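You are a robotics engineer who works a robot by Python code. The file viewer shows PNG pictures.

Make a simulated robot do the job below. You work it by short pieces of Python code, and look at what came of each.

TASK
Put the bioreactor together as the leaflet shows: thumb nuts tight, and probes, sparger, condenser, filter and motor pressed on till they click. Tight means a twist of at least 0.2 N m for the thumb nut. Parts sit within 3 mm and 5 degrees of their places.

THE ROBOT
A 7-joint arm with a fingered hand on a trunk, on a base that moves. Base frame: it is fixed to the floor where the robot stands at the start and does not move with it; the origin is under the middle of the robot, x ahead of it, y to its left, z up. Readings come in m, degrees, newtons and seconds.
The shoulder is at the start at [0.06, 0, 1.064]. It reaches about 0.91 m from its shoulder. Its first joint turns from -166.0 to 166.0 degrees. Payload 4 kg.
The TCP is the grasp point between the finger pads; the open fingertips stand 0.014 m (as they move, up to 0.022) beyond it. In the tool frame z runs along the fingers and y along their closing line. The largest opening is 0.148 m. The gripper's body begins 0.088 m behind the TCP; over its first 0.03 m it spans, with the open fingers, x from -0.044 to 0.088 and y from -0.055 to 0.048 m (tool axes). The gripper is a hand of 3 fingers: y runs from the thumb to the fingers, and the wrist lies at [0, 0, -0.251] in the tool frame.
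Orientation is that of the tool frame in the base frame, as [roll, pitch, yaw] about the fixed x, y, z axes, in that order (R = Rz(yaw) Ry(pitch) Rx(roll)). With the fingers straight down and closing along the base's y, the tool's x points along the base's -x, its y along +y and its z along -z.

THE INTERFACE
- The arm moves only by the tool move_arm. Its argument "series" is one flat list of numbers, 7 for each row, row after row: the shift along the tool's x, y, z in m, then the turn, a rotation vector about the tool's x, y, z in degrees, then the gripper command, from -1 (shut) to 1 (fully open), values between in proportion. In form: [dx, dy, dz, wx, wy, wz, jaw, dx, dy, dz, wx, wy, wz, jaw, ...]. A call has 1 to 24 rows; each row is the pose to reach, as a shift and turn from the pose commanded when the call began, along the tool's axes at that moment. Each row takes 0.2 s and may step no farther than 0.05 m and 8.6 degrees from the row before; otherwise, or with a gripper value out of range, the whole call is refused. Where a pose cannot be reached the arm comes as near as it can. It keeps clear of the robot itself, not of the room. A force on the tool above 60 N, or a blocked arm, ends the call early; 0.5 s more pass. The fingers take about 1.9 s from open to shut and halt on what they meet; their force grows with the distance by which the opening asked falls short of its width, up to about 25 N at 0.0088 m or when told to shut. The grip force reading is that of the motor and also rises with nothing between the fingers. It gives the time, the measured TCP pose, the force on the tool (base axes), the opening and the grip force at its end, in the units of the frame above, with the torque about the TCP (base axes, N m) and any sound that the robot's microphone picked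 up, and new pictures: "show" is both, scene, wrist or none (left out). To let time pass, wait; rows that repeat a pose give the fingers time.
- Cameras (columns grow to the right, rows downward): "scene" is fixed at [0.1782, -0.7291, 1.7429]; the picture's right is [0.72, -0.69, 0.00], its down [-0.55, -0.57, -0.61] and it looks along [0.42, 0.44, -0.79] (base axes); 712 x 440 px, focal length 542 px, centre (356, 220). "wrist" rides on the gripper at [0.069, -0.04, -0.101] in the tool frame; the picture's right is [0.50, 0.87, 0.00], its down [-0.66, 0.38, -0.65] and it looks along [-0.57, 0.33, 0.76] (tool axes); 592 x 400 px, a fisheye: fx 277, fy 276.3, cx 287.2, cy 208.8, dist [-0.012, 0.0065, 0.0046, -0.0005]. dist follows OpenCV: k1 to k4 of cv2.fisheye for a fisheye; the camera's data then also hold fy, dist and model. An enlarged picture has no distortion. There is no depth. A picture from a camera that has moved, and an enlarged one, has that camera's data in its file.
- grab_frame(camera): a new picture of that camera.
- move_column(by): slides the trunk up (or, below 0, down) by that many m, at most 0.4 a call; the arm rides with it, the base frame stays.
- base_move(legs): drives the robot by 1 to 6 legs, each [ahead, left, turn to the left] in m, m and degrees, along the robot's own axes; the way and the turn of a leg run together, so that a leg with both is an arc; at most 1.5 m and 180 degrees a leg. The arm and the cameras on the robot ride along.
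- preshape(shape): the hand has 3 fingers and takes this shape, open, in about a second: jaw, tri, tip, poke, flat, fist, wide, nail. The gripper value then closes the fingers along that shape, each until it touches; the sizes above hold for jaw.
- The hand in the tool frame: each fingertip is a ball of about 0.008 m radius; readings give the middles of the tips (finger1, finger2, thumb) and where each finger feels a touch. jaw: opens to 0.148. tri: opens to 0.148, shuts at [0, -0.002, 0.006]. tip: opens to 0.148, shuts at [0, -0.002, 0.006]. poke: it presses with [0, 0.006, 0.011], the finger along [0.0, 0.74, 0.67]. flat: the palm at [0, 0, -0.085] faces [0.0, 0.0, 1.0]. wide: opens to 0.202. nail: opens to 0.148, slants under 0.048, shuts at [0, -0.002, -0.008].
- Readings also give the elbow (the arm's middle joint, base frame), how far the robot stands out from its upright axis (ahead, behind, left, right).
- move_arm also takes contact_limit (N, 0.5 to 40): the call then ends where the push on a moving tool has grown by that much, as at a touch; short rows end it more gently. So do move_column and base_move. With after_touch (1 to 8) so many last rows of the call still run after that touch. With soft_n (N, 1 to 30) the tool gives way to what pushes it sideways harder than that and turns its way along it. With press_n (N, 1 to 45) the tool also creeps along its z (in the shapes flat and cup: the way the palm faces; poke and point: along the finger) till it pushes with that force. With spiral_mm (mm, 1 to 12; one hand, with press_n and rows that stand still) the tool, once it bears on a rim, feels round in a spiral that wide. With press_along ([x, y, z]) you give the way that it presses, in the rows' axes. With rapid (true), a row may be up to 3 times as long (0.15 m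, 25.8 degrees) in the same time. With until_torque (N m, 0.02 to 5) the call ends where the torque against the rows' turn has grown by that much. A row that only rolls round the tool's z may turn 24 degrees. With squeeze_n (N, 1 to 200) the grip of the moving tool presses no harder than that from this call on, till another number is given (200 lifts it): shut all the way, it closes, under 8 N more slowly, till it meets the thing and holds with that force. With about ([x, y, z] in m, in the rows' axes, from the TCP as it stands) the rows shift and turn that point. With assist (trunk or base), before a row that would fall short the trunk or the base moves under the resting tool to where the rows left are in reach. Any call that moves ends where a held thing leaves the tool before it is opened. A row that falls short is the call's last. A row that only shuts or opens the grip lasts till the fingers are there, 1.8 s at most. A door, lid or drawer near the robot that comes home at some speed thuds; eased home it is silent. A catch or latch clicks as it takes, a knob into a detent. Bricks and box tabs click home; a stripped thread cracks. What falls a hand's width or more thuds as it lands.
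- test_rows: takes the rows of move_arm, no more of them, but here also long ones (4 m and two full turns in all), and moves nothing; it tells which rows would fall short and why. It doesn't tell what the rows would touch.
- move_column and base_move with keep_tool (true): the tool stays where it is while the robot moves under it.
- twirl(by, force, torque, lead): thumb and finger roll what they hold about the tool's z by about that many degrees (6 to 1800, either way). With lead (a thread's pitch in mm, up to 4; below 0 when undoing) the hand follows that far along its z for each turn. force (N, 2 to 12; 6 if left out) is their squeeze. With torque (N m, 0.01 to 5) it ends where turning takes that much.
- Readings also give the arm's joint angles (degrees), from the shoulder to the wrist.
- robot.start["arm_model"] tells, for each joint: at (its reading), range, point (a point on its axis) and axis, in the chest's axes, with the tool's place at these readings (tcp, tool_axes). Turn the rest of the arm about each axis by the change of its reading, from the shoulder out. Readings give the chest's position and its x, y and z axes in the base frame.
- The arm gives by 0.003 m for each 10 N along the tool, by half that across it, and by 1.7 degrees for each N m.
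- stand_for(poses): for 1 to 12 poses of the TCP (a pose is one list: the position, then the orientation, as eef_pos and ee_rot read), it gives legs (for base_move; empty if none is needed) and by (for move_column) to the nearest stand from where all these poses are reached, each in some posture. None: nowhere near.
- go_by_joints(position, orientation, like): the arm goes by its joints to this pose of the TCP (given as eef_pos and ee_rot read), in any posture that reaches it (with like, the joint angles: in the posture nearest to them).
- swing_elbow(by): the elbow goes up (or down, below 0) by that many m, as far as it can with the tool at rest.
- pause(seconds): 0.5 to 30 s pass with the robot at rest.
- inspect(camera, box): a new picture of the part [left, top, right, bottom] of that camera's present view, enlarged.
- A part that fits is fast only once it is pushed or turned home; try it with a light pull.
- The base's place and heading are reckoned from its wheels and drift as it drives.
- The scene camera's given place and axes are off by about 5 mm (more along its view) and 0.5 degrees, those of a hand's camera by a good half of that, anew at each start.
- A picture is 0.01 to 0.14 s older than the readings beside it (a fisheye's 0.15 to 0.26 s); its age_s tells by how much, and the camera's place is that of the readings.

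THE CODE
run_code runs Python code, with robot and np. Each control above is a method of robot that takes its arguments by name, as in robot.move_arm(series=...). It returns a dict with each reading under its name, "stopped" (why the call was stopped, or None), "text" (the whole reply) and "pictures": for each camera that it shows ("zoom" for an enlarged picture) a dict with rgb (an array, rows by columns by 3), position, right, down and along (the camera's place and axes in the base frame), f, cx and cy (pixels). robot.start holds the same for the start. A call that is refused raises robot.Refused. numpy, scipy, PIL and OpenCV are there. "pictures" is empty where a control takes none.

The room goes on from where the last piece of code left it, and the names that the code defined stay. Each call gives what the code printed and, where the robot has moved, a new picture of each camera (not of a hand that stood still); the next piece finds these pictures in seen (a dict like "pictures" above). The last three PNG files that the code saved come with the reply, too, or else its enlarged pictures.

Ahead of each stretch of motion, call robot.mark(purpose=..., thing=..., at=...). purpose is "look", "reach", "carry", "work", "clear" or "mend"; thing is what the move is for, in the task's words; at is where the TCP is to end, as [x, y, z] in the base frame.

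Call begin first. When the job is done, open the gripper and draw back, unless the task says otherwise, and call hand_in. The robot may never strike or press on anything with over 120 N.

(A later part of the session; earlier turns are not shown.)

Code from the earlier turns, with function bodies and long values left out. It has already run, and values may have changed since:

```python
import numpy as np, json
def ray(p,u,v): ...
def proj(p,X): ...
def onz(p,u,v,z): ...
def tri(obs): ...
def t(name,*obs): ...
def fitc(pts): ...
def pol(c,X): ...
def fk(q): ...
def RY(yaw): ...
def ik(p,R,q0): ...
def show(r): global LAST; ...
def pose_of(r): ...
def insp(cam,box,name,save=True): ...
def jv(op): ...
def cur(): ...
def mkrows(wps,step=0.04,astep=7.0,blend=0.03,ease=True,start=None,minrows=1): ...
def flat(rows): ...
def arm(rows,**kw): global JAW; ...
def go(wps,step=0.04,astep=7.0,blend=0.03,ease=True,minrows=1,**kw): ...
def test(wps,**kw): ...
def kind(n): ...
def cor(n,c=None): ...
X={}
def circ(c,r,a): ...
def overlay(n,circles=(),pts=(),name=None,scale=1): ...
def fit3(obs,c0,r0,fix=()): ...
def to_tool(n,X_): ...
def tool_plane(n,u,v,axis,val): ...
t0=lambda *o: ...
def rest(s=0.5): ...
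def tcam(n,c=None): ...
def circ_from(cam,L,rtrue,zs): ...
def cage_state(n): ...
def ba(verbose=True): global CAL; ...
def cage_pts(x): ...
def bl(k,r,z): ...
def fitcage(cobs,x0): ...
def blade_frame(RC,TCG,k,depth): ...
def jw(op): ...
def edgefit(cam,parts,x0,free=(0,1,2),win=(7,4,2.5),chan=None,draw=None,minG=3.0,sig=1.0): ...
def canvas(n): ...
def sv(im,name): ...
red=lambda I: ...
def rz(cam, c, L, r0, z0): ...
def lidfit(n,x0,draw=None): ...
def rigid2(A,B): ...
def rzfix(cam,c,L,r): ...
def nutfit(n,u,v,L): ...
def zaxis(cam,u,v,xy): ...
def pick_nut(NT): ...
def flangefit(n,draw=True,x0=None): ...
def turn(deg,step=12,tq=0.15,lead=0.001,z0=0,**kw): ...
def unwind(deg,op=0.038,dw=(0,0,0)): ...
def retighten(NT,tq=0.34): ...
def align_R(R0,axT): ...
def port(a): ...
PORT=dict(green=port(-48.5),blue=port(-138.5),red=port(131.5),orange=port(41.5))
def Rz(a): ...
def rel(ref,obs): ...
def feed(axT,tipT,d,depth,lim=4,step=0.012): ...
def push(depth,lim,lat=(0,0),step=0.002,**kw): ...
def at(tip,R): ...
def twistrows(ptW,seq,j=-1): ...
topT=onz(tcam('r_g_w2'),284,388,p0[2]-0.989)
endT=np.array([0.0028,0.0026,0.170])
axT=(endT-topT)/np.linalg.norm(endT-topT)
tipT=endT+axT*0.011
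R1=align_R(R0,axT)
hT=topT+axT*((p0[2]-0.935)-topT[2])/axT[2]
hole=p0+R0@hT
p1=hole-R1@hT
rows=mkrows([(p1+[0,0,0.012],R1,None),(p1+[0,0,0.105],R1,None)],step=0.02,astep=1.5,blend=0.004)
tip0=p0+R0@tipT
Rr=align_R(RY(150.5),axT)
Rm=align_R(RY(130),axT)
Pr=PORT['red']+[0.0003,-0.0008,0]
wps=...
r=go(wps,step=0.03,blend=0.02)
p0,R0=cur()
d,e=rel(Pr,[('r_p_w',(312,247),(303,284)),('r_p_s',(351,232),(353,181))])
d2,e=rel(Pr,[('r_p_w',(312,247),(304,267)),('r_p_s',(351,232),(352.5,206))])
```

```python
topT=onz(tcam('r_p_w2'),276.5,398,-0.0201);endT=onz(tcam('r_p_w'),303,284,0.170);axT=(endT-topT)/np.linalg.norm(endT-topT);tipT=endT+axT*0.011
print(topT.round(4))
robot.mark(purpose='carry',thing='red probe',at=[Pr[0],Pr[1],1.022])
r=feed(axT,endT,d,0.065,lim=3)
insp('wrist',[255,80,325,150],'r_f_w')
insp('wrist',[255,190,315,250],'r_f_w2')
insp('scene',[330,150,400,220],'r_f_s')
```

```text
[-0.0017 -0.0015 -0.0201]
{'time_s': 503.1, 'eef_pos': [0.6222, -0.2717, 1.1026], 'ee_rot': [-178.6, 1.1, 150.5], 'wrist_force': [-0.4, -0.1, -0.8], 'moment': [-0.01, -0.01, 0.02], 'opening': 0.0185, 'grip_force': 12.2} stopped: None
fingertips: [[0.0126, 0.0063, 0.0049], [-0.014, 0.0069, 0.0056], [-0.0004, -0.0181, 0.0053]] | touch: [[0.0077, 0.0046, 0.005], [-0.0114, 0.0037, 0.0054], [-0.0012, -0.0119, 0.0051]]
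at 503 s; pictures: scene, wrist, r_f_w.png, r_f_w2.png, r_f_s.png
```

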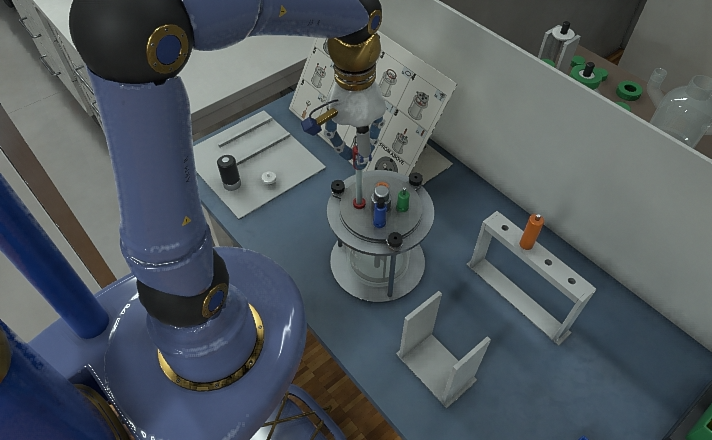

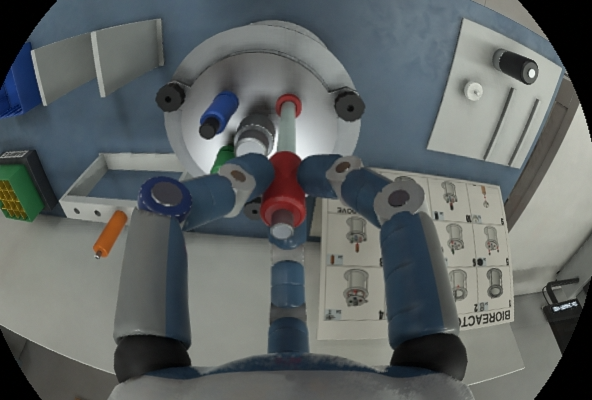

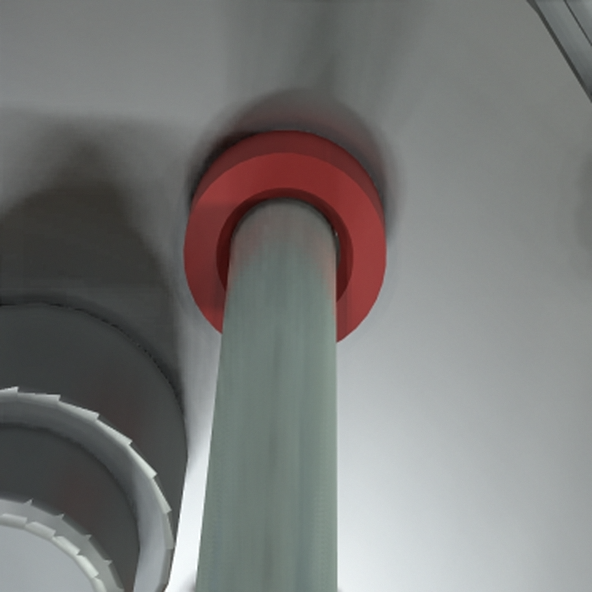

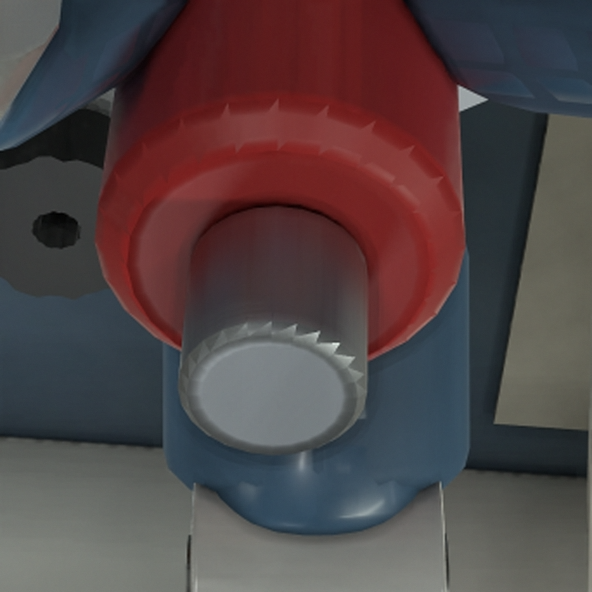

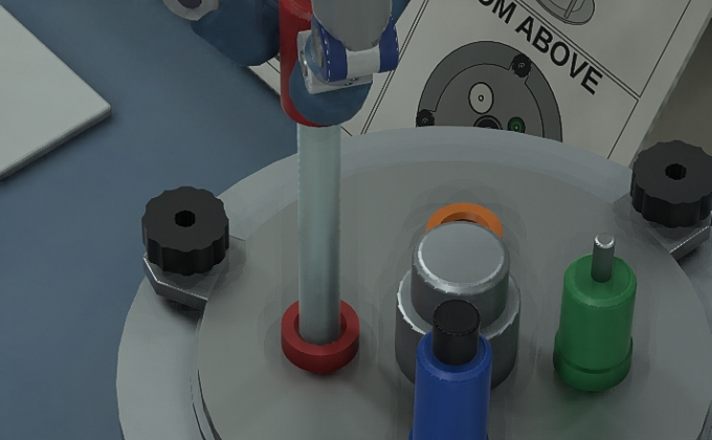

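```python
p0,R0=cur()
top=onz(tcam('r_f_w2'),273,392,-0.0201);pt=onz(tcam('r_f_w'),285,252,p0[2]-0.9755)
a=(pt-top)/np.linalg.norm(pt-top);aw=R0@a;print('axis world',aw.round(4),'tool',a.round(4),axT.round(4))
cs=cor('r_f_s');b=onz(cs,320,327,0.9755);print(b.round(4),proj(cs,[b+[0,0,z] for z in (0,0.06,0.085,0.1)]).round(1))
print('top world',(p0+R0@top).round(4),'port by wrist',(p0+R0@pt).round(4))
```

```text
axis world [-0.0046 -0.0077 -1.    ] tool [0.0194 0.0155 0.9997] [0.0229 0.0246 0.9994]
[ 0.6258 -0.274   0.9755] [[320.  327. ]
 [321.5 189.1]
 [322.2 127.5]
 [322.6  89.3]]
top world [ 0.6224 -0.2734  1.1228] port by wrist [ 0.6217 -0.2745  0.9755]
at 503 s; pictures: none, as the robot has not moved
```

```python
ptW=p0+R0@pt;D=p0[2]-1.021;lat=np.array([0.0002,-0.0008])
r=arm(twistrows(ptW,[(0.004,0,lat*0.6)]+[(D*k/8,0,lat) for k in range(1,9)]),contact_limit=11)
insp('scene',[330,160,400,230],'r_k_s')
```

```text
{'time_s': 506.9, 'eef_pos': [0.6248, -0.2729, 1.0231], 'ee_rot': [-178.4, 1.2, 150.6], 'wrist_force': [1.7, 2.7, 7.2], 'moment': [0.01, -0.03, -0.01], 'opening': 0.0202, 'grip_force': 18.0} stopped: None
fingertips: [[0.0113, 0.006, 0.0057], [-0.0132, 0.0079, 0.005], [-0.0004, -0.0151, 0.0048]] | touch: [[0.0073, 0.0041, 0.0053], [-0.0111, 0.0035, 0.005], [-0.001, -0.0124, 0.0044]]
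at 507 s; pictures: scene, wrist, r_k_s.png
```

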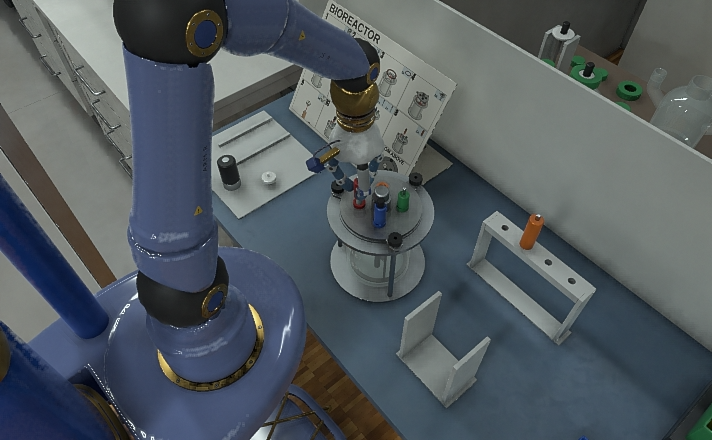

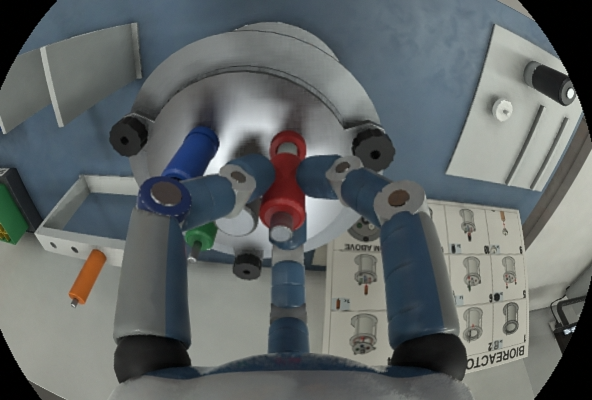

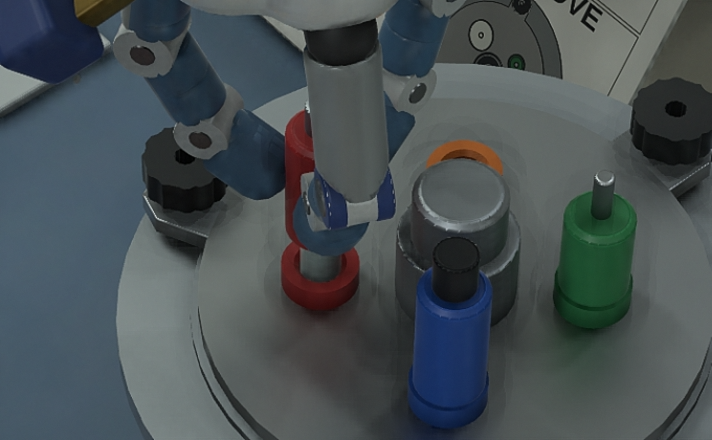

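```python
robot.mark(purpose='work',thing='red probe',at=[Pr[0],Pr[1],1.0055])
r=push(0.030,20,lat=(0.0004,0.0007),squeeze_n=200)
insp('scene',[330,170,400,230],'r_l_s')
```

```text
{'time_s': 510.2, 'eef_pos': [0.626, -0.2718, 1.0066], 'ee_rot': [-178.3, 1.6, 150.5], 'wrist_force': [-3.1, 1.0, 4.3], 'moment': [-0.04, 0.05, -0.05], 'opening': 0.0202, 'grip_force': 24.9} stopped: stopped in row 14: the force on the tool changed by as much as was asked; the commanded pose now lies on the row's line, as far along as the tool got
fingertips: [[0.0114, 0.0059, 0.0045], [-0.0132, 0.0079, 0.005], [0.0005, -0.0163, 0.0038]] | touch: [[0.0073, 0.0047, 0.0039], [-0.0102, 0.0048, 0.0052], [-0.0017, -0.0118, 0.0039]] | heard: snap | stopped in row 14: the force on the tool changed by as much as was asked; the commanded pose now lies on the row's line, as far along as the tool got
at 510 s; pictures: scene, wrist, r_l_s.png
```

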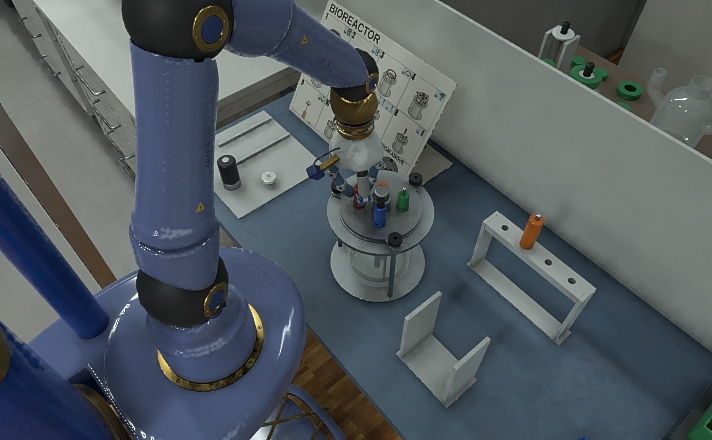

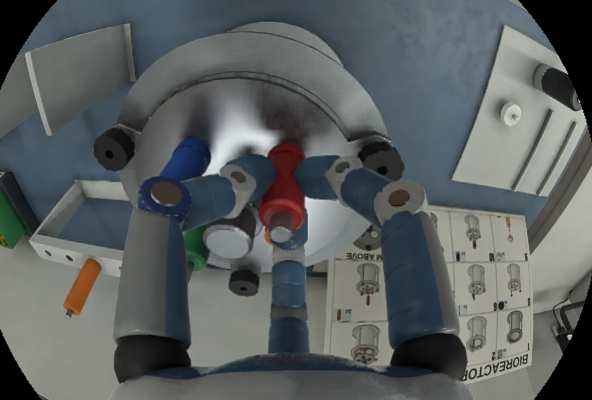

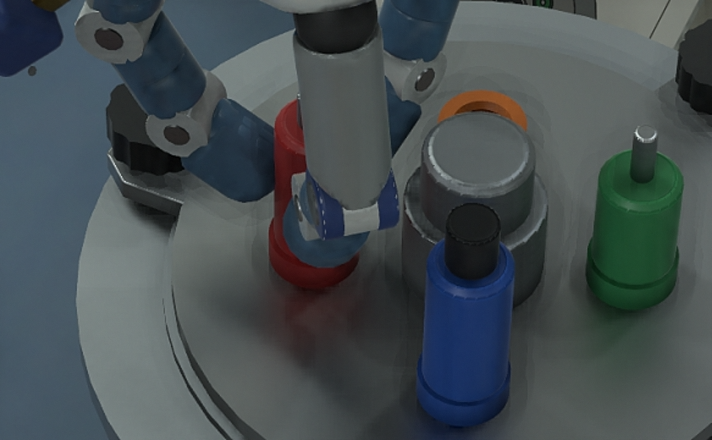

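```python
p0,R0=cur()
rows=[list(R0.T@np.array([-0.0003,0,z]))+[0,0,0,-1] for z in (0.002,0.004,0.004,0.004)]
r=arm(rows)
```

```text
{'time_s': 511.1, 'eef_pos': [0.6254, -0.273, 1.0075], 'ee_rot': [-178.5, 1.0, 150.4], 'wrist_force': [-1.9, 2.3, -7.4], 'moment': [-0.02, -0.02, -0.04], 'opening': 0.0201, 'grip_force': 24.4} stopped: None
mean force: [-1.67, 1.62, -6.62] | fingertips: [[0.0114, 0.0059, 0.0045], [-0.0128, 0.0082, 0.0056], [0.0005, -0.0163, 0.0038]] | touch: [[0.0064, 0.0037, 0.0045], [-0.0101, 0.0052, 0.005], [-0.0012, -0.0122, 0.0041]]
at 511 s; pictures: scene, wrist
```

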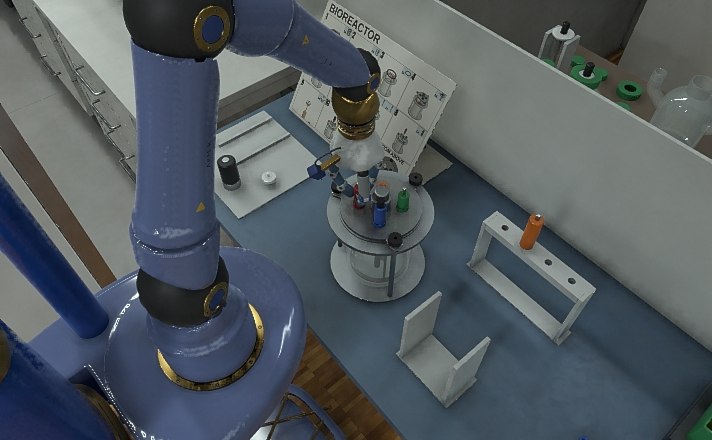

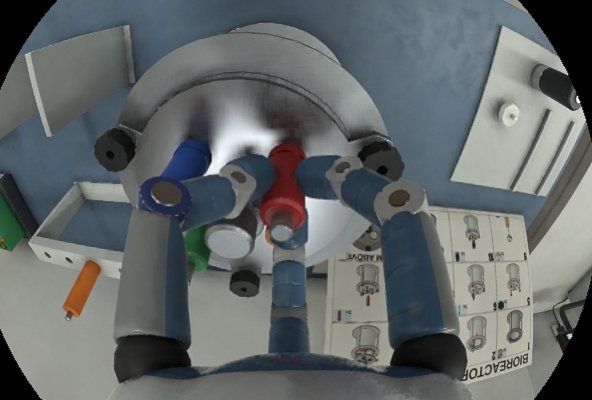

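```python
p0,R0=cur()
robot.mark(purpose='clear',thing='red probe',at=[p0[0],p0[1],1.07])
r=arm([[0,0,0.0016,0,0,0,jv(0.032)],[0,0,0.0016,0,0,0,jv(0.032)],[0,0,0.0016,0,0,0,jv(0.032)]])
p0,R0=cur()
Og=X['orange']
wps=[([p0[0],p0[1],1.075],None,None),([Og[0],Og[1],1.072],103,jv(0.044)),([Og[0],Og[1],1.046],103,None)]
robot.mark(purpose='reach',thing='condenser',at=[Og[0],Og[1],1.006])
r=go(wps,blend=0.022)
rest()
insp('wrist',[215,80,365,230],'o_h_w')
insp('scene',[480,180,580,280],'o_h_s')
for n in ['o_h_w','o_h_s']:
    c=cor(n);print(n,proj(c,[Og,[Og[0],Og[1],1.014],[Og[0],Og[1],0.939]]).round(1))
```

```text
{'time_s': 512.2, 'eef_pos': [0.6258, -0.2731, 1.0079], 'ee_rot': [-178.5, 1.0, 150.4], 'wrist_force': [0.3, 0.2, 0.5], 'moment': [-0.03, 0.03, -0.01], 'opening': 0.031, 'grip_force': 0.0} stopped: None
mean force: [-0.17, 0.89, -0.17] | fingertips: [[0.0157, 0.0096, 0.0045], [-0.0186, 0.0112, 0.0055], [0.0004, -0.0219, 0.0056]]
{'time_s': 515.0, 'eef_pos': [0.8, -0.5299, 1.0456], 'ee_rot': [180.0, 0.2, 103.1], 'wrist_force': [-0.3, 0.3, 0.1], 'moment': [-0.01, -0.05, -0.01], 'opening': 0.0441, 'grip_force': 0.0} stopped: None
fingertips: [[0.0253, 0.0146, 0.0066], [-0.025, 0.0152, 0.0057], [-0.0002, -0.0303, 0.0053]]
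{'time_s': 515.5, 'eef_pos': [0.7999, -0.5297, 1.0458], 'ee_rot': [180.0, 0.3, 103.2], 'wrist_force': [0.6, -0.9, -0.5], 'moment': [0.0, -0.02, -0.01], 'opening': 0.0441, 'grip_force': 0.1} stopped: None
['fingertips: [[0.0253, 0.0146, 0.0066], [-0.025, 0.0152, 0.0057], [-0.0002, -0.0303, 0.0053]]']
o_h_w [[276.  398.9]
 [276.5 367.7]
 [279.8 179.2]]
o_h_s [[393.7 157.2]
 [387.7 171.1]
 [339.4 283.1]]
at 516 s; pictures: scene, wrist, o_h_w.png, o_h_s.png
```

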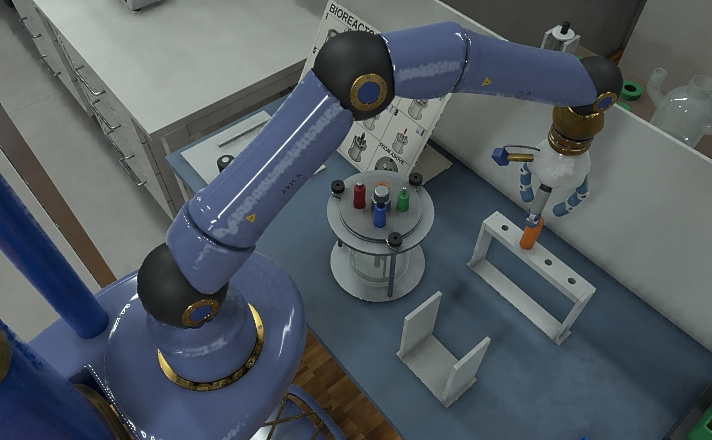

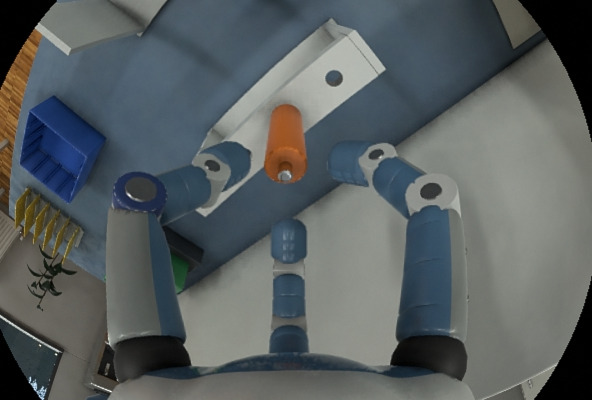

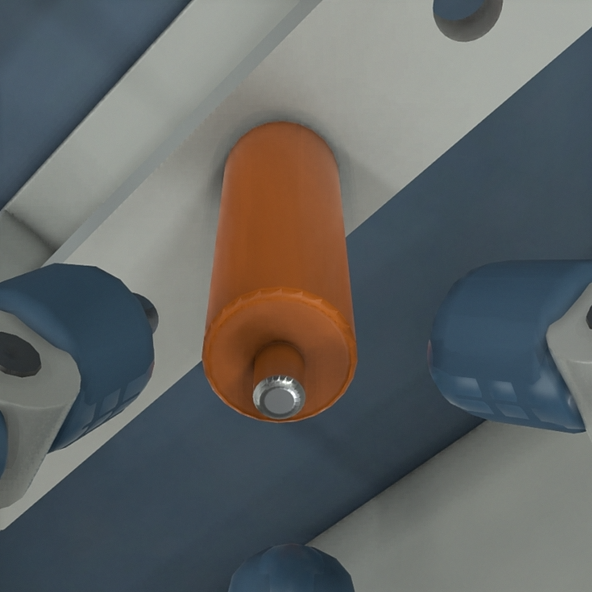

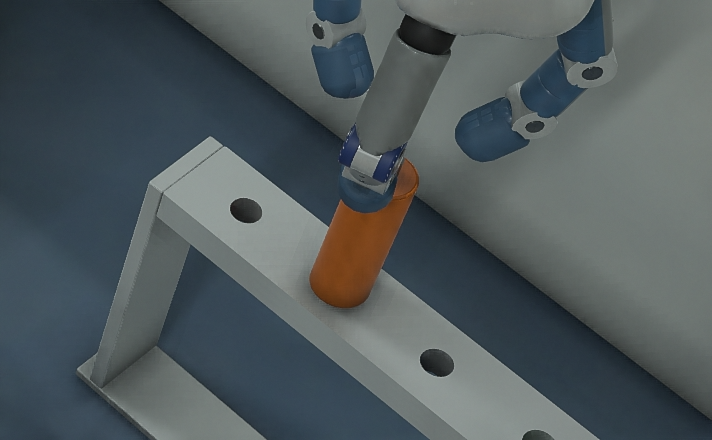

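```python
c=tcam('o_h_w');p0,R0=cur()
capT=onz(c,279,399,p0[2]-1.0227);headT=onz(c,279.5,357,p0[2]-1.011);botT=onz(c,282,178,p0[2]-0.939)
print('cap',capT.round(4),'head',headT.round(4),botT.round(4))
ctr=(capT+headT)/2-[0.0,-0.0005,0]
tgt=p0+R0@np.array([ctr[0],ctr[1],0]);tgt[2]=1.004
print(tgt)
r=go([(tgt,103,None)],step=0.02)
r=arm([[0,0,0,0,0,0,-1]],squeeze_n=18)
rest()
insp('wrist',[240,110,340,260],'o_g_w')
insp('scene',[480,180,580,280],'o_g_s')
```

```text
cap [-0.002   0.      0.0231] head [-0.0018 -0.0001  0.0348] [-0.0011 -0.0002  0.1068]
[ 0.8008 -0.5314  1.004 ]
{'time_s': 516.8, 'eef_pos': [0.7997, -0.5316, 1.0032], 'ee_rot': [180.0, -0.3, 103.2], 'wrist_force': [-1.2, -0.8, -0.7], 'moment': [0.03, 0.0, 0.03], 'opening': 0.0441, 'grip_force': 0.1} stopped: None
fingertips: [[0.0253, 0.0146, 0.0066], [-0.025, 0.0152, 0.0057], [-0.0002, -0.0303, 0.0053]]
{'time_s': 518.2, 'eef_pos': [0.7997, -0.5318, 1.0031], 'ee_rot': [180.0, -0.2, 103.2], 'wrist_force': [-0.3, 0.3, -0.1], 'moment': [0.02, 0.0, 0.01], 'opening': 0.0206, 'grip_force': 12.5} stopped: None
mean force: [-0.11, 0.08, 0.22] | fingertips: [[0.0143, 0.0081, 0.0057], [-0.0153, 0.01, 0.0059], [0.0, -0.0184, 0.0055]] | touch: [[0.0097, 0.0067, 0.0052], [-0.0106, 0.0059, 0.0055], [-0.0011, -0.0133, 0.0054]]
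{'time_s': 518.7, 'eef_pos': [0.7998, -0.5318, 1.0031], 'ee_rot': [180.0, -0.2, 103.2], 'wrist_force': [-0.5, -0.1, -0.6], 'moment': [0.01, 0.02, -0.03], 'opening': 0.0211, 'grip_force': 12.6} stopped: None
['fingertips: [[0.0137, 0.0085, 0.0052], [-0.0153, 0.01, 0.0059], [0.0, -0.0184, 0.0055]]', 'touch: [[0.0093, 0.0061, 0.0054], [-0.0106, 0.0061, 0.0064], [-0.0005, -0.013, 0.006]]']
at 519 s; pictures: scene, wrist, o_g_w.png, o_g_s.png
```

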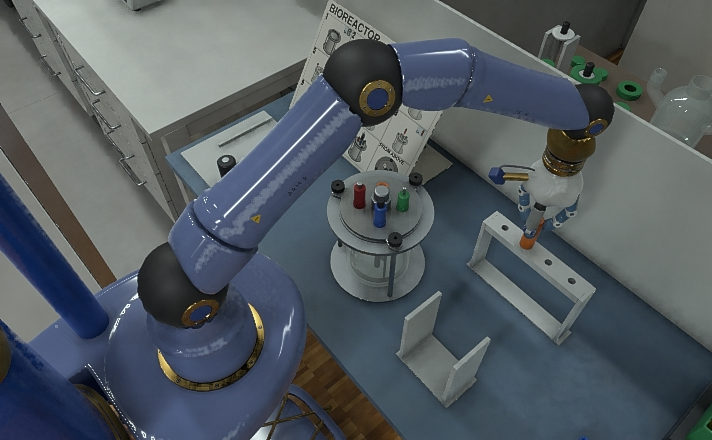

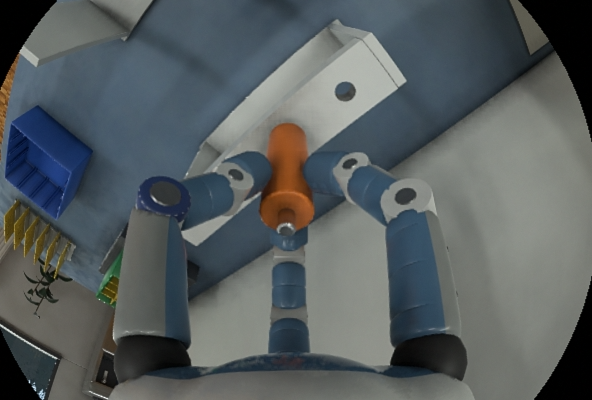

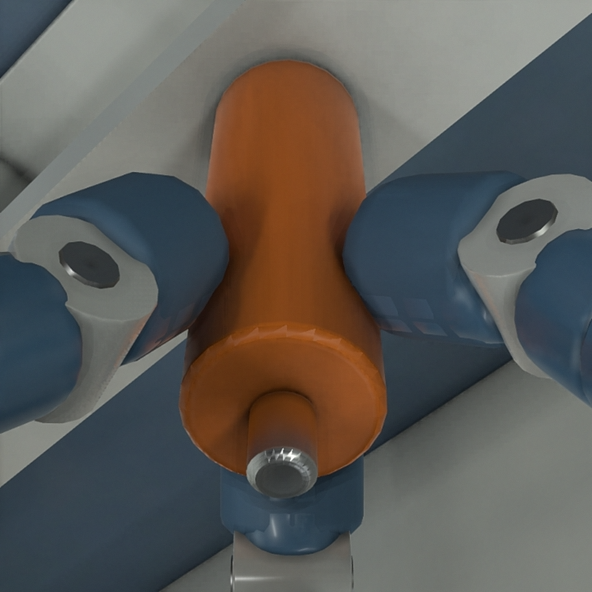

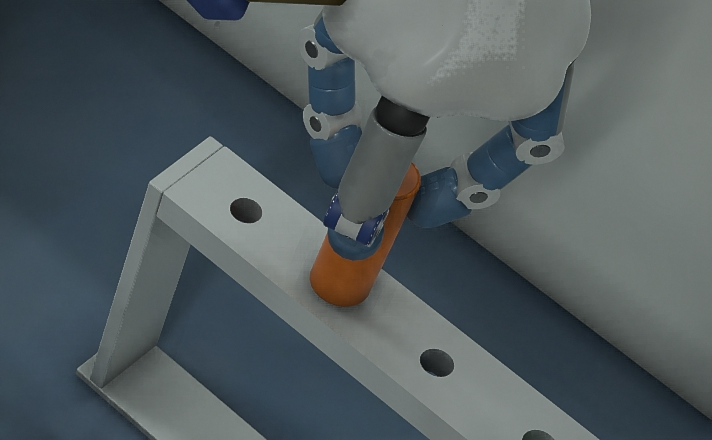

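```python
c=tcam('o_g_w');p0,R0=cur()
capT=onz(c,282,474,p0[2]-1.0227);headT=onz(c,283.5,404,p0[2]-1.011);botT=onz(c,287,128,p0[2]-0.939)
print(capT.round(4),headT.round(4),botT.round(4))
axT=(botT-headT)/np.linalg.norm(botT-headT);print(axT.round(4))
Ro=align_R(RY(103),axT);Po=PORT['orange']+[0.0003,-0.0006,0]
robot.mark(purpose='carry',thing='condenser',at=[Po[0],Po[1],1.04])
wps=[(p0+[0,0,0.075],None,None),(at([0.745,-0.33,1.04],Ro)+Ro@tipT-Ro@botT,Ro,None),(np.array([Po[0],Po[1],1.04])-Ro@botT,Ro,None),(np.array([Po[0],Po[1],1.018])-Ro@botT,Ro,None)]
print([w[0].round(3) for w in wps])
r=go(wps,step=0.03,blend=0.025)
rest()
insp('wrist',[240,70,340,170],'o_p_w')
insp('scene',[355,145,415,205],'o_p_s')
p0,R0=cur()
for n in ['o_p_w','o_p_s']:
    print(n,proj(cor(n),[Po,p0+R0@botT]).round(1))
```

```text
[ 0.0002 -0.0006 -0.0196] [ 0.0004 -0.0005 -0.0079] [ 0.0008 -0.0001  0.0641]
[0.0057 0.0056 1.    ]
[array([ 0.8  , -0.532,  1.078]), array([ 0.746, -0.33 ,  1.104]), array([ 0.684, -0.277,  1.104]), array([ 0.684, -0.277,  1.082])]
{'time_s': 522.1, 'eef_pos': [0.6863, -0.2752, 1.0833], 'ee_rot': [-179.7, 0.3, 103.1], 'wrist_force': [-0.4, -0.3, -1.9], 'moment': [-0.02, 0.01, 0.02], 'opening': 0.0211, 'grip_force': 17.9} stopped: None
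fingertips: [[0.0137, 0.0085, 0.0052], [-0.0152, 0.0091, 0.005], [0.0, -0.0172, 0.0045]] | touch: [[0.0099, 0.0062, 0.0053], [-0.0109, 0.0056, 0.0046], [-0.0011, -0.0125, 0.0055]]
{'time_s': 522.6, 'eef_pos': [0.6864, -0.2753, 1.0835], 'ee_rot': [-179.7, 0.3, 103.1], 'wrist_force': [0.0, 0.5, -0.6], 'moment': [0.02, 0.0, -0.01], 'opening': 0.0211, 'grip_force': 18.3} stopped: None
['fingertips: [[0.0137, 0.0085, 0.0052], [-0.0152, 0.0091, 0.005], [0.0, -0.0172, 0.0045]]', 'touch: [[0.0104, 0.0063, 0.0055], [-0.0106, 0.006, 0.0051], [-0.0011, -0.0136, 0.0045]]']
o_p_w [[262.6 285.2]
 [283.4 422.6]]
o_p_s [[336.4 307.4]
 [346.7 180.5]]
at 523 s; pictures: scene, wrist, o_p_w.png, o_p_s.png
```

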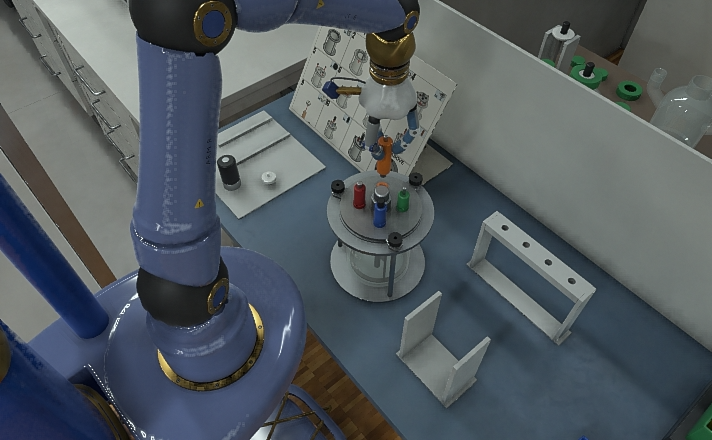

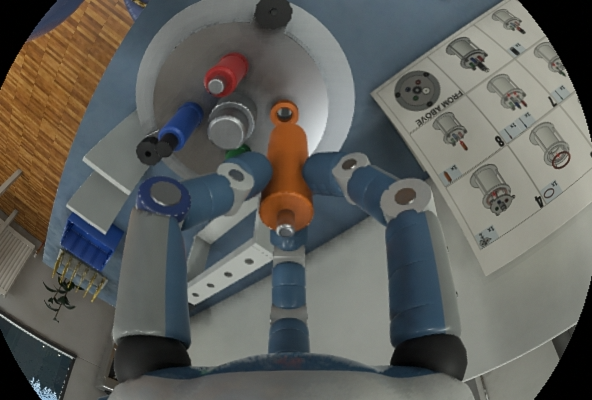

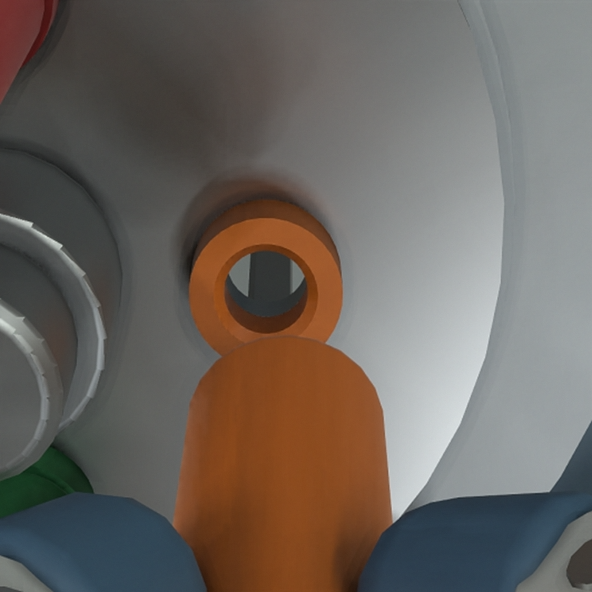

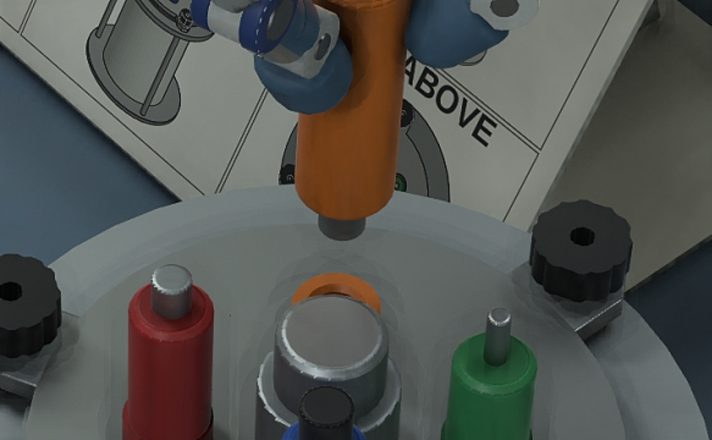

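```python
d,e=rel(Po,[('o_p_w',(266,288),(286.5,424)),('o_p_s',(337,306),(345,183))]);print(d.round(4),e)
botT2=onz(tcam('o_p_w'),286.5,424,0.0641);print(botT2.round(4))
for n,uv in [('o_p_w',(266,288)),('o_p_s',(337,306))]: print(onz(cor(n),*uv,0.9755).round(4))
if np.hypot(d[0],d[1])<0.006 and max(e)<0.8:
    r=feed(axT,botT,d,d[2]-0.007,lim=4,step=0.008)
    insp('wrist',[240,90,340,190],'o_f_w')
    insp('scene',[355,150,415,210],'o_f_s')
```

```text
[0.0026 0.0018 0.043 ] [0.4, 0.4]
[ 0.0017 -0.0002  0.0641]
[ 0.6836 -0.2767  0.9755]
[ 0.6834 -0.2765  0.9755]
{'time_s': 524.7, 'eef_pos': [0.6836, -0.278, 1.0473], 'ee_rot': [-179.7, 0.3, 103.1], 'wrist_force': [0.5, 0.9, -2.1], 'moment': [0.05, 0.02, 0.0], 'opening': 0.021, 'grip_force': 17.8} stopped: None
fingertips: [[0.0137, 0.0085, 0.0052], [-0.0152, 0.0091, 0.005], [0.0, -0.0172, 0.0045]] | touch: [[0.0096, 0.0047, 0.0051], [-0.0111, 0.0056, 0.0047], [-0.001, -0.0129, 0.0045]]
at 525 s; pictures: scene, wrist, o_f_w.png, o_f_s.png
```

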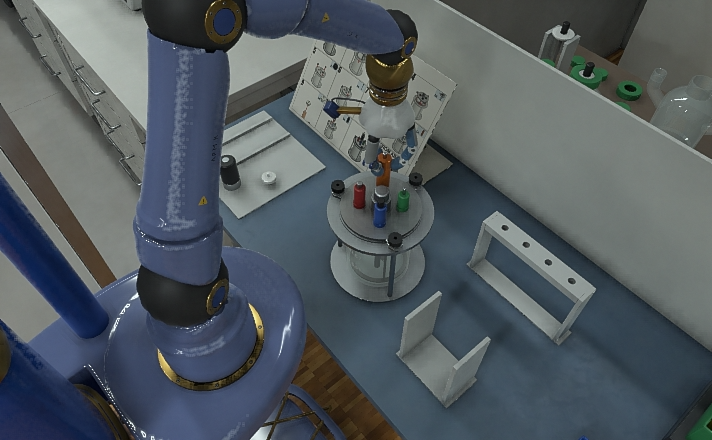

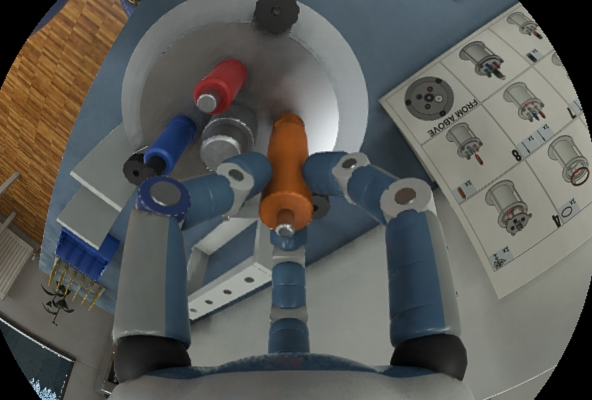

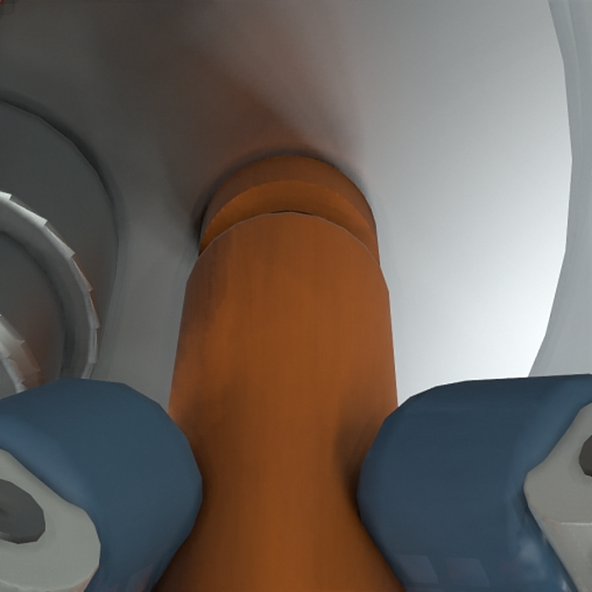

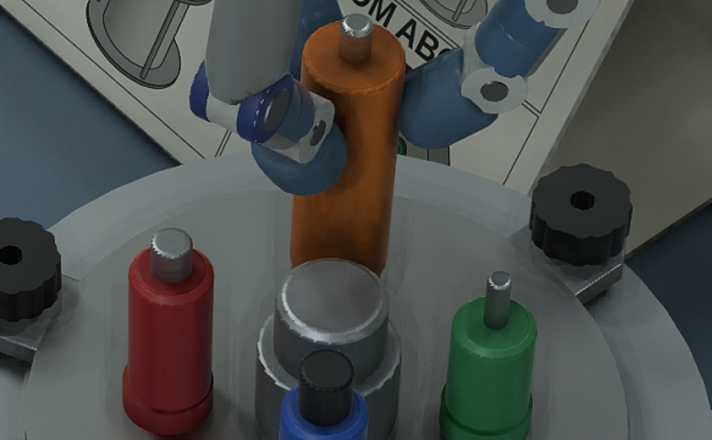

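```python
robot.mark(purpose='work',thing='condenser',at=[Po[0],Po[1],1.0396])
r=push(0.020,26,lat=(0.0,0.0002),squeeze_n=200)
insp('wrist',[240,90,340,190],'o_l_w')
```

```text
{'time_s': 527.3, 'eef_pos': [0.6831, -0.2762, 1.0405], 'ee_rot': [-179.7, 0.3, 103.1], 'wrist_force': [-1.1, 3.3, 3.6], 'moment': [-0.01, -0.01, -0.01], 'opening': 0.0227, 'grip_force': 25.0} stopped: stopped in row 10: the force on the tool changed by as much as was asked; the commanded pose now lies on the row's line, as far along as the tool got
fingertips: [[0.0137, 0.0085, 0.0052], [-0.0152, 0.0091, 0.005], [-0.0004, -0.0171, 0.0043]] | touch: [[0.0102, 0.0062, 0.0052], [-0.0115, 0.0061, 0.005], [-0.0006, -0.0134, 0.0047]] | heard: snap | stopped in row 10: the force on the tool changed by as much as was asked; the commanded pose now lies on the row's line, as far along as the tool got
at 527 s; pictures: scene, wrist, o_l_w.png
```

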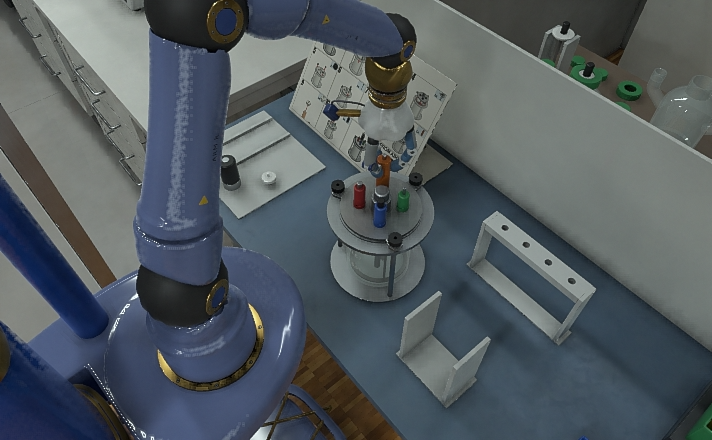

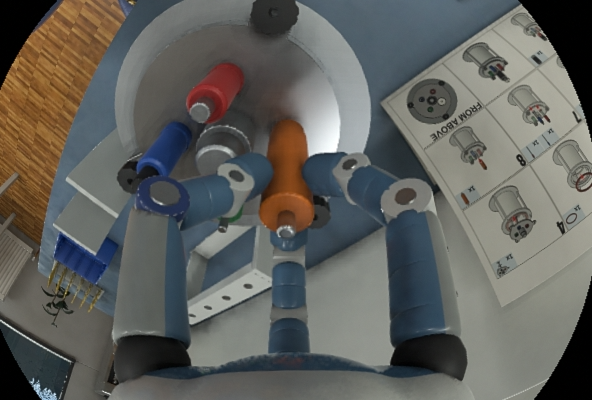

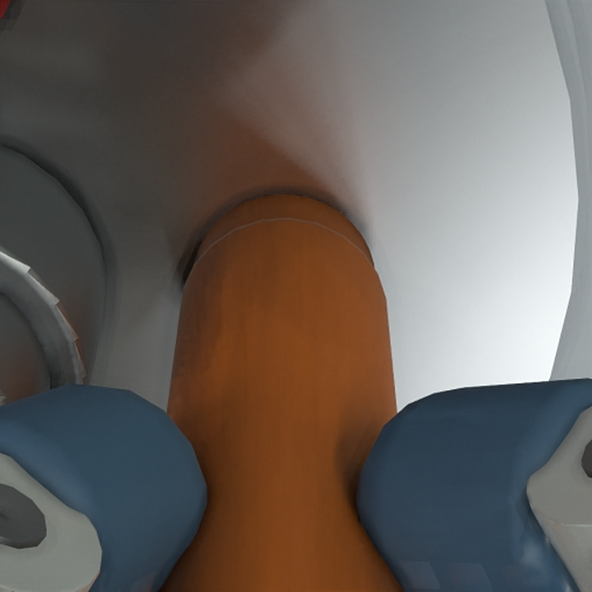

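```python
p0,R0=cur()
rows=[list(R0.T@np.array([0,0.0004,z]))+[0,0,0,-1] for z in (0.002,0.0035,0.0035,0.0035)]
r=arm(rows)
insp('scene',[205,145,295,200],'f_s0')
insp('wrist',[255,190,315,250],'o_l_w2')
```

```text
{'time_s': 528.1, 'eef_pos': [0.6828, -0.2762, 1.0409], 'ee_rot': [-179.7, 0.3, 103.1], 'wrist_force': [1.4, 1.4, -3.8], 'moment': [0.0, -0.01, -0.02], 'opening': 0.0226, 'grip_force': 24.8} stopped: None
mean force: [1.66, 2.42, -3.93] | fingertips: [[0.0137, 0.0085, 0.0052], [-0.0152, 0.0091, 0.005], [-0.0004, -0.0171, 0.0043]] | touch: [[0.0097, 0.0063, 0.0047], [-0.011, 0.0059, 0.0049], [-0.0008, -0.0128, 0.0047]]
at 528 s; pictures: scene, wrist, f_s0.png, o_l_w2.png
```

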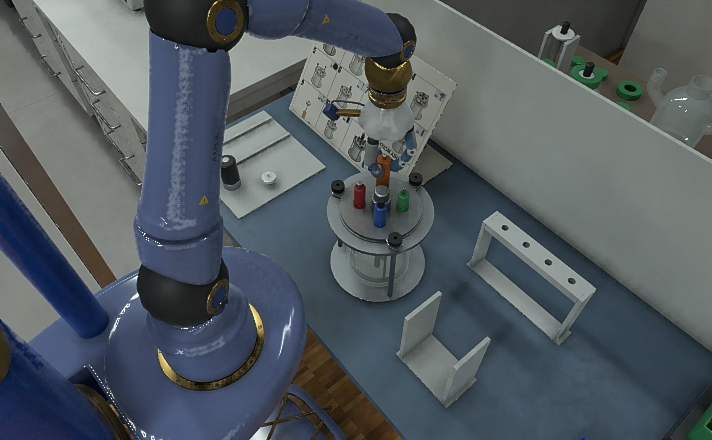

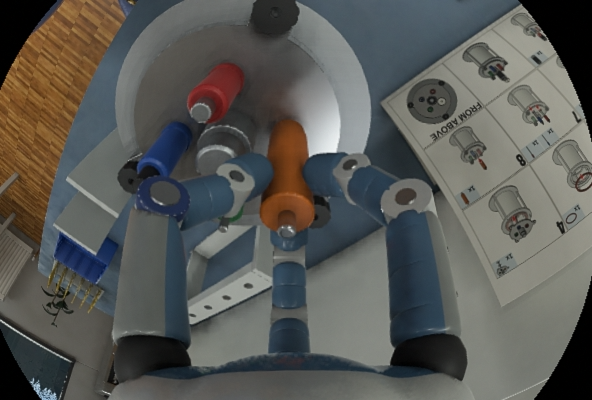

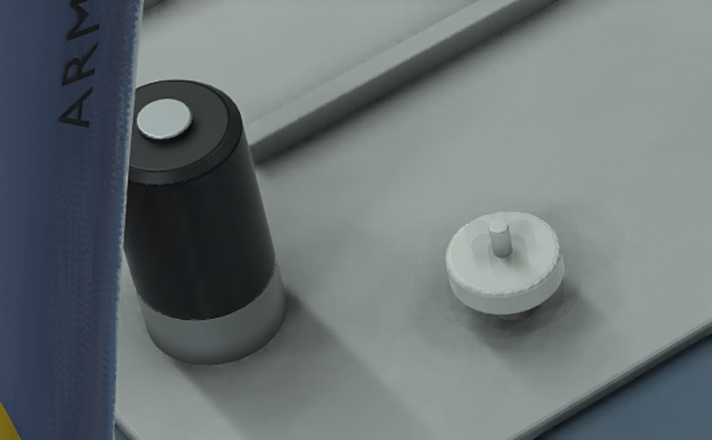

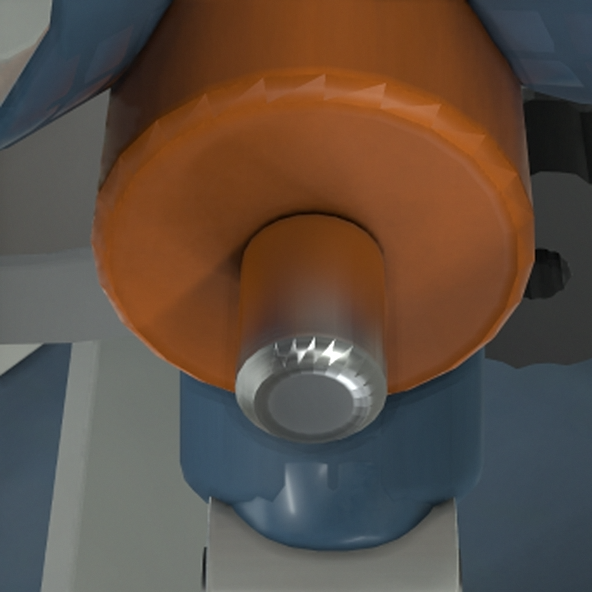

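```python
cs=cor('f_s0');F=X['filter']
for nm,uv in [('nipple top',(499,226)),('nipple base',(502,252)),('disc top c',(503,254)),('disc bottom c',(507,272))]: print(nm,zaxis(cs,*uv,F[:2]))
a=onz(cs,446,256,0.805);b=onz(cs,560,252,0.805);print(np.linalg.norm(a-b)/2)
M=X['motor']
for nm,uv in [('cap',(165,118)),('top',(172,129)),('grey top',(208,276)),('bottom',(215,316))]: print(nm,zaxis(cs,*uv,M[:2]))
a=onz(cs,143,322,0.785);b=onz(cs,287,310,0.785);print(np.linalg.norm(a-b)/2)
p0,R0=cur()
NIP=p0+R0@onz(tcam('o_l_w2'),311,402,p0[2]-1.0592);print('nipple',NIP.round(4))
wps=[([p0[0],p0[1],1.10],None,None),([0.645,-0.10,1.09],None,jv(0.056)),([F[0],F[1],0.95],103,None),([F[0],F[1],0.842],103,None)]
test(wps)
```

```text
nipple top (np.float64(0.8168), 0.3)
nipple base (np.float64(0.8057), 0.3)
disc top c (np.float64(0.8048), 0.1)
disc bottom c (np.float64(0.7968), 0.1)
0.016763835181270875
cap (np.float64(0.8675), 0.3)
top (np.float64(0.8627), 1.4)
grey top (np.float64(0.801), 0.5)
bottom (np.float64(0.7837), 0.5)
0.02124139875536431
nipple [ 0.6846 -0.2784  1.0592]
15 every row is in reach
fingertips at the last pose, as now bent (base frame): [[0.628, 0.043, 0.838], [0.636, 0.015, 0.838], [0.607, 0.024, 0.838]]
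at 528 s; pictures: scene, wrist
```

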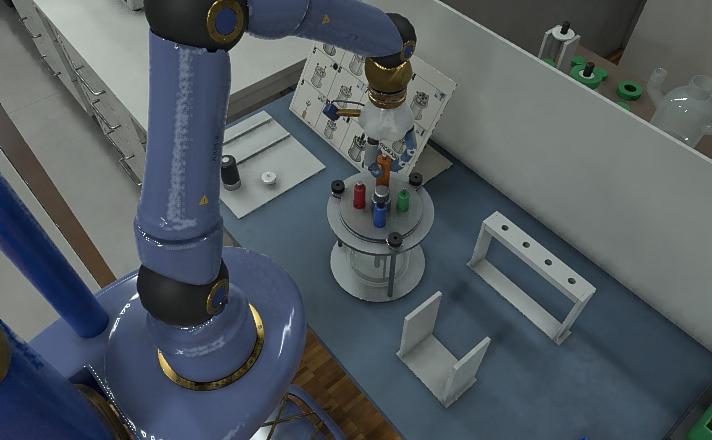

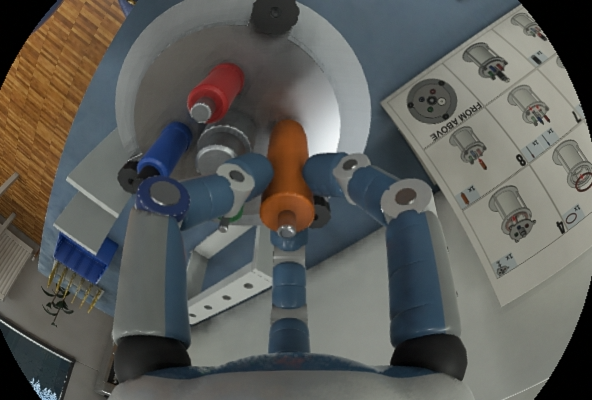

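```python
p0,R0=cur()
robot.mark(purpose='clear',thing='condenser',at=[p0[0],p0[1],1.10])
r=arm([[0,0,0.001,0,0,0,jv(0.036)]]*3)
p0,R0=cur()
wps=[([p0[0],p0[1],1.105],None,None),([0.645,-0.10,1.08],None,jv(0.056)),([F[0],F[1],0.95],103,None),([F[0],F[1],0.842],103,None)]
robot.mark(purpose='reach',thing='filter',at=[F[0],F[1],0.8065])
r=go(wps,blend=0.025)
print(r['joint angles'])
rest()
insp('wrist',[225,90,355,220],'f_h_w')
insp('scene',[225,135,315,200],'f_h_s')
for n in ['f_h_w','f_h_s']:
    c=cor(n);print(n,proj(c,[F,[F[0],F[1],0.805],[F[0],F[1],0.797]]).round(1))
```

```text
{'time_s': 529.2, 'eef_pos': [0.6823, -0.2782, 1.0417], 'ee_rot': [-179.7, 0.3, 103.1], 'wrist_force': [-1.2, -0.3, 0.1], 'moment': [0.0, 0.0, -0.03], 'opening': 0.0359, 'grip_force': 0.0} stopped: None
mean force: [0.38, 0.88, 0.46] | fingertips: [[0.0222, 0.0128, 0.0046], [-0.0221, 0.0126, 0.006], [0.0009, -0.025, 0.005]]
{'time_s': 532.8, 'eef_pos': [0.6229, 0.0283, 0.8406], 'ee_rot': [-179.8, 0.3, 102.6], 'wrist_force': [0.2, -0.5, 0.9], 'moment': [0.01, 0.0, 0.01], 'opening': 0.0554, 'grip_force': 0.1} stopped: None
fingertips: [[0.0305, 0.0182, 0.0068], [-0.0307, 0.0179, 0.0055], [-0.0004, -0.036, 0.0061]]
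[-49.1, 50.3, -5.8, 95.4, 7.4, 35.0, 26.7]
{'time_s': 533.3, 'eef_pos': [0.6231, 0.0283, 0.8408], 'ee_rot': [-179.9, 0.3, 102.6], 'wrist_force': [0.3, 0.3, 0.3], 'moment': [0.03, 0.0, -0.01], 'opening': 0.0554, 'grip_force': 0.1} stopped: None
['fingertips: [[0.0305, 0.0182, 0.0068], [-0.0307, 0.0179, 0.0055], [-0.0004, -0.036, 0.0061]]']
f_h_w [[291.1 386.8]
 [291.1 338.6]
 [291.1 309.3]]
f_h_s [[342.2 258.7]
 [346.5 282.4]
 [349.4 298.1]]
at 533 s; pictures: scene, wrist, f_h_w.png, f_h_s.png
```

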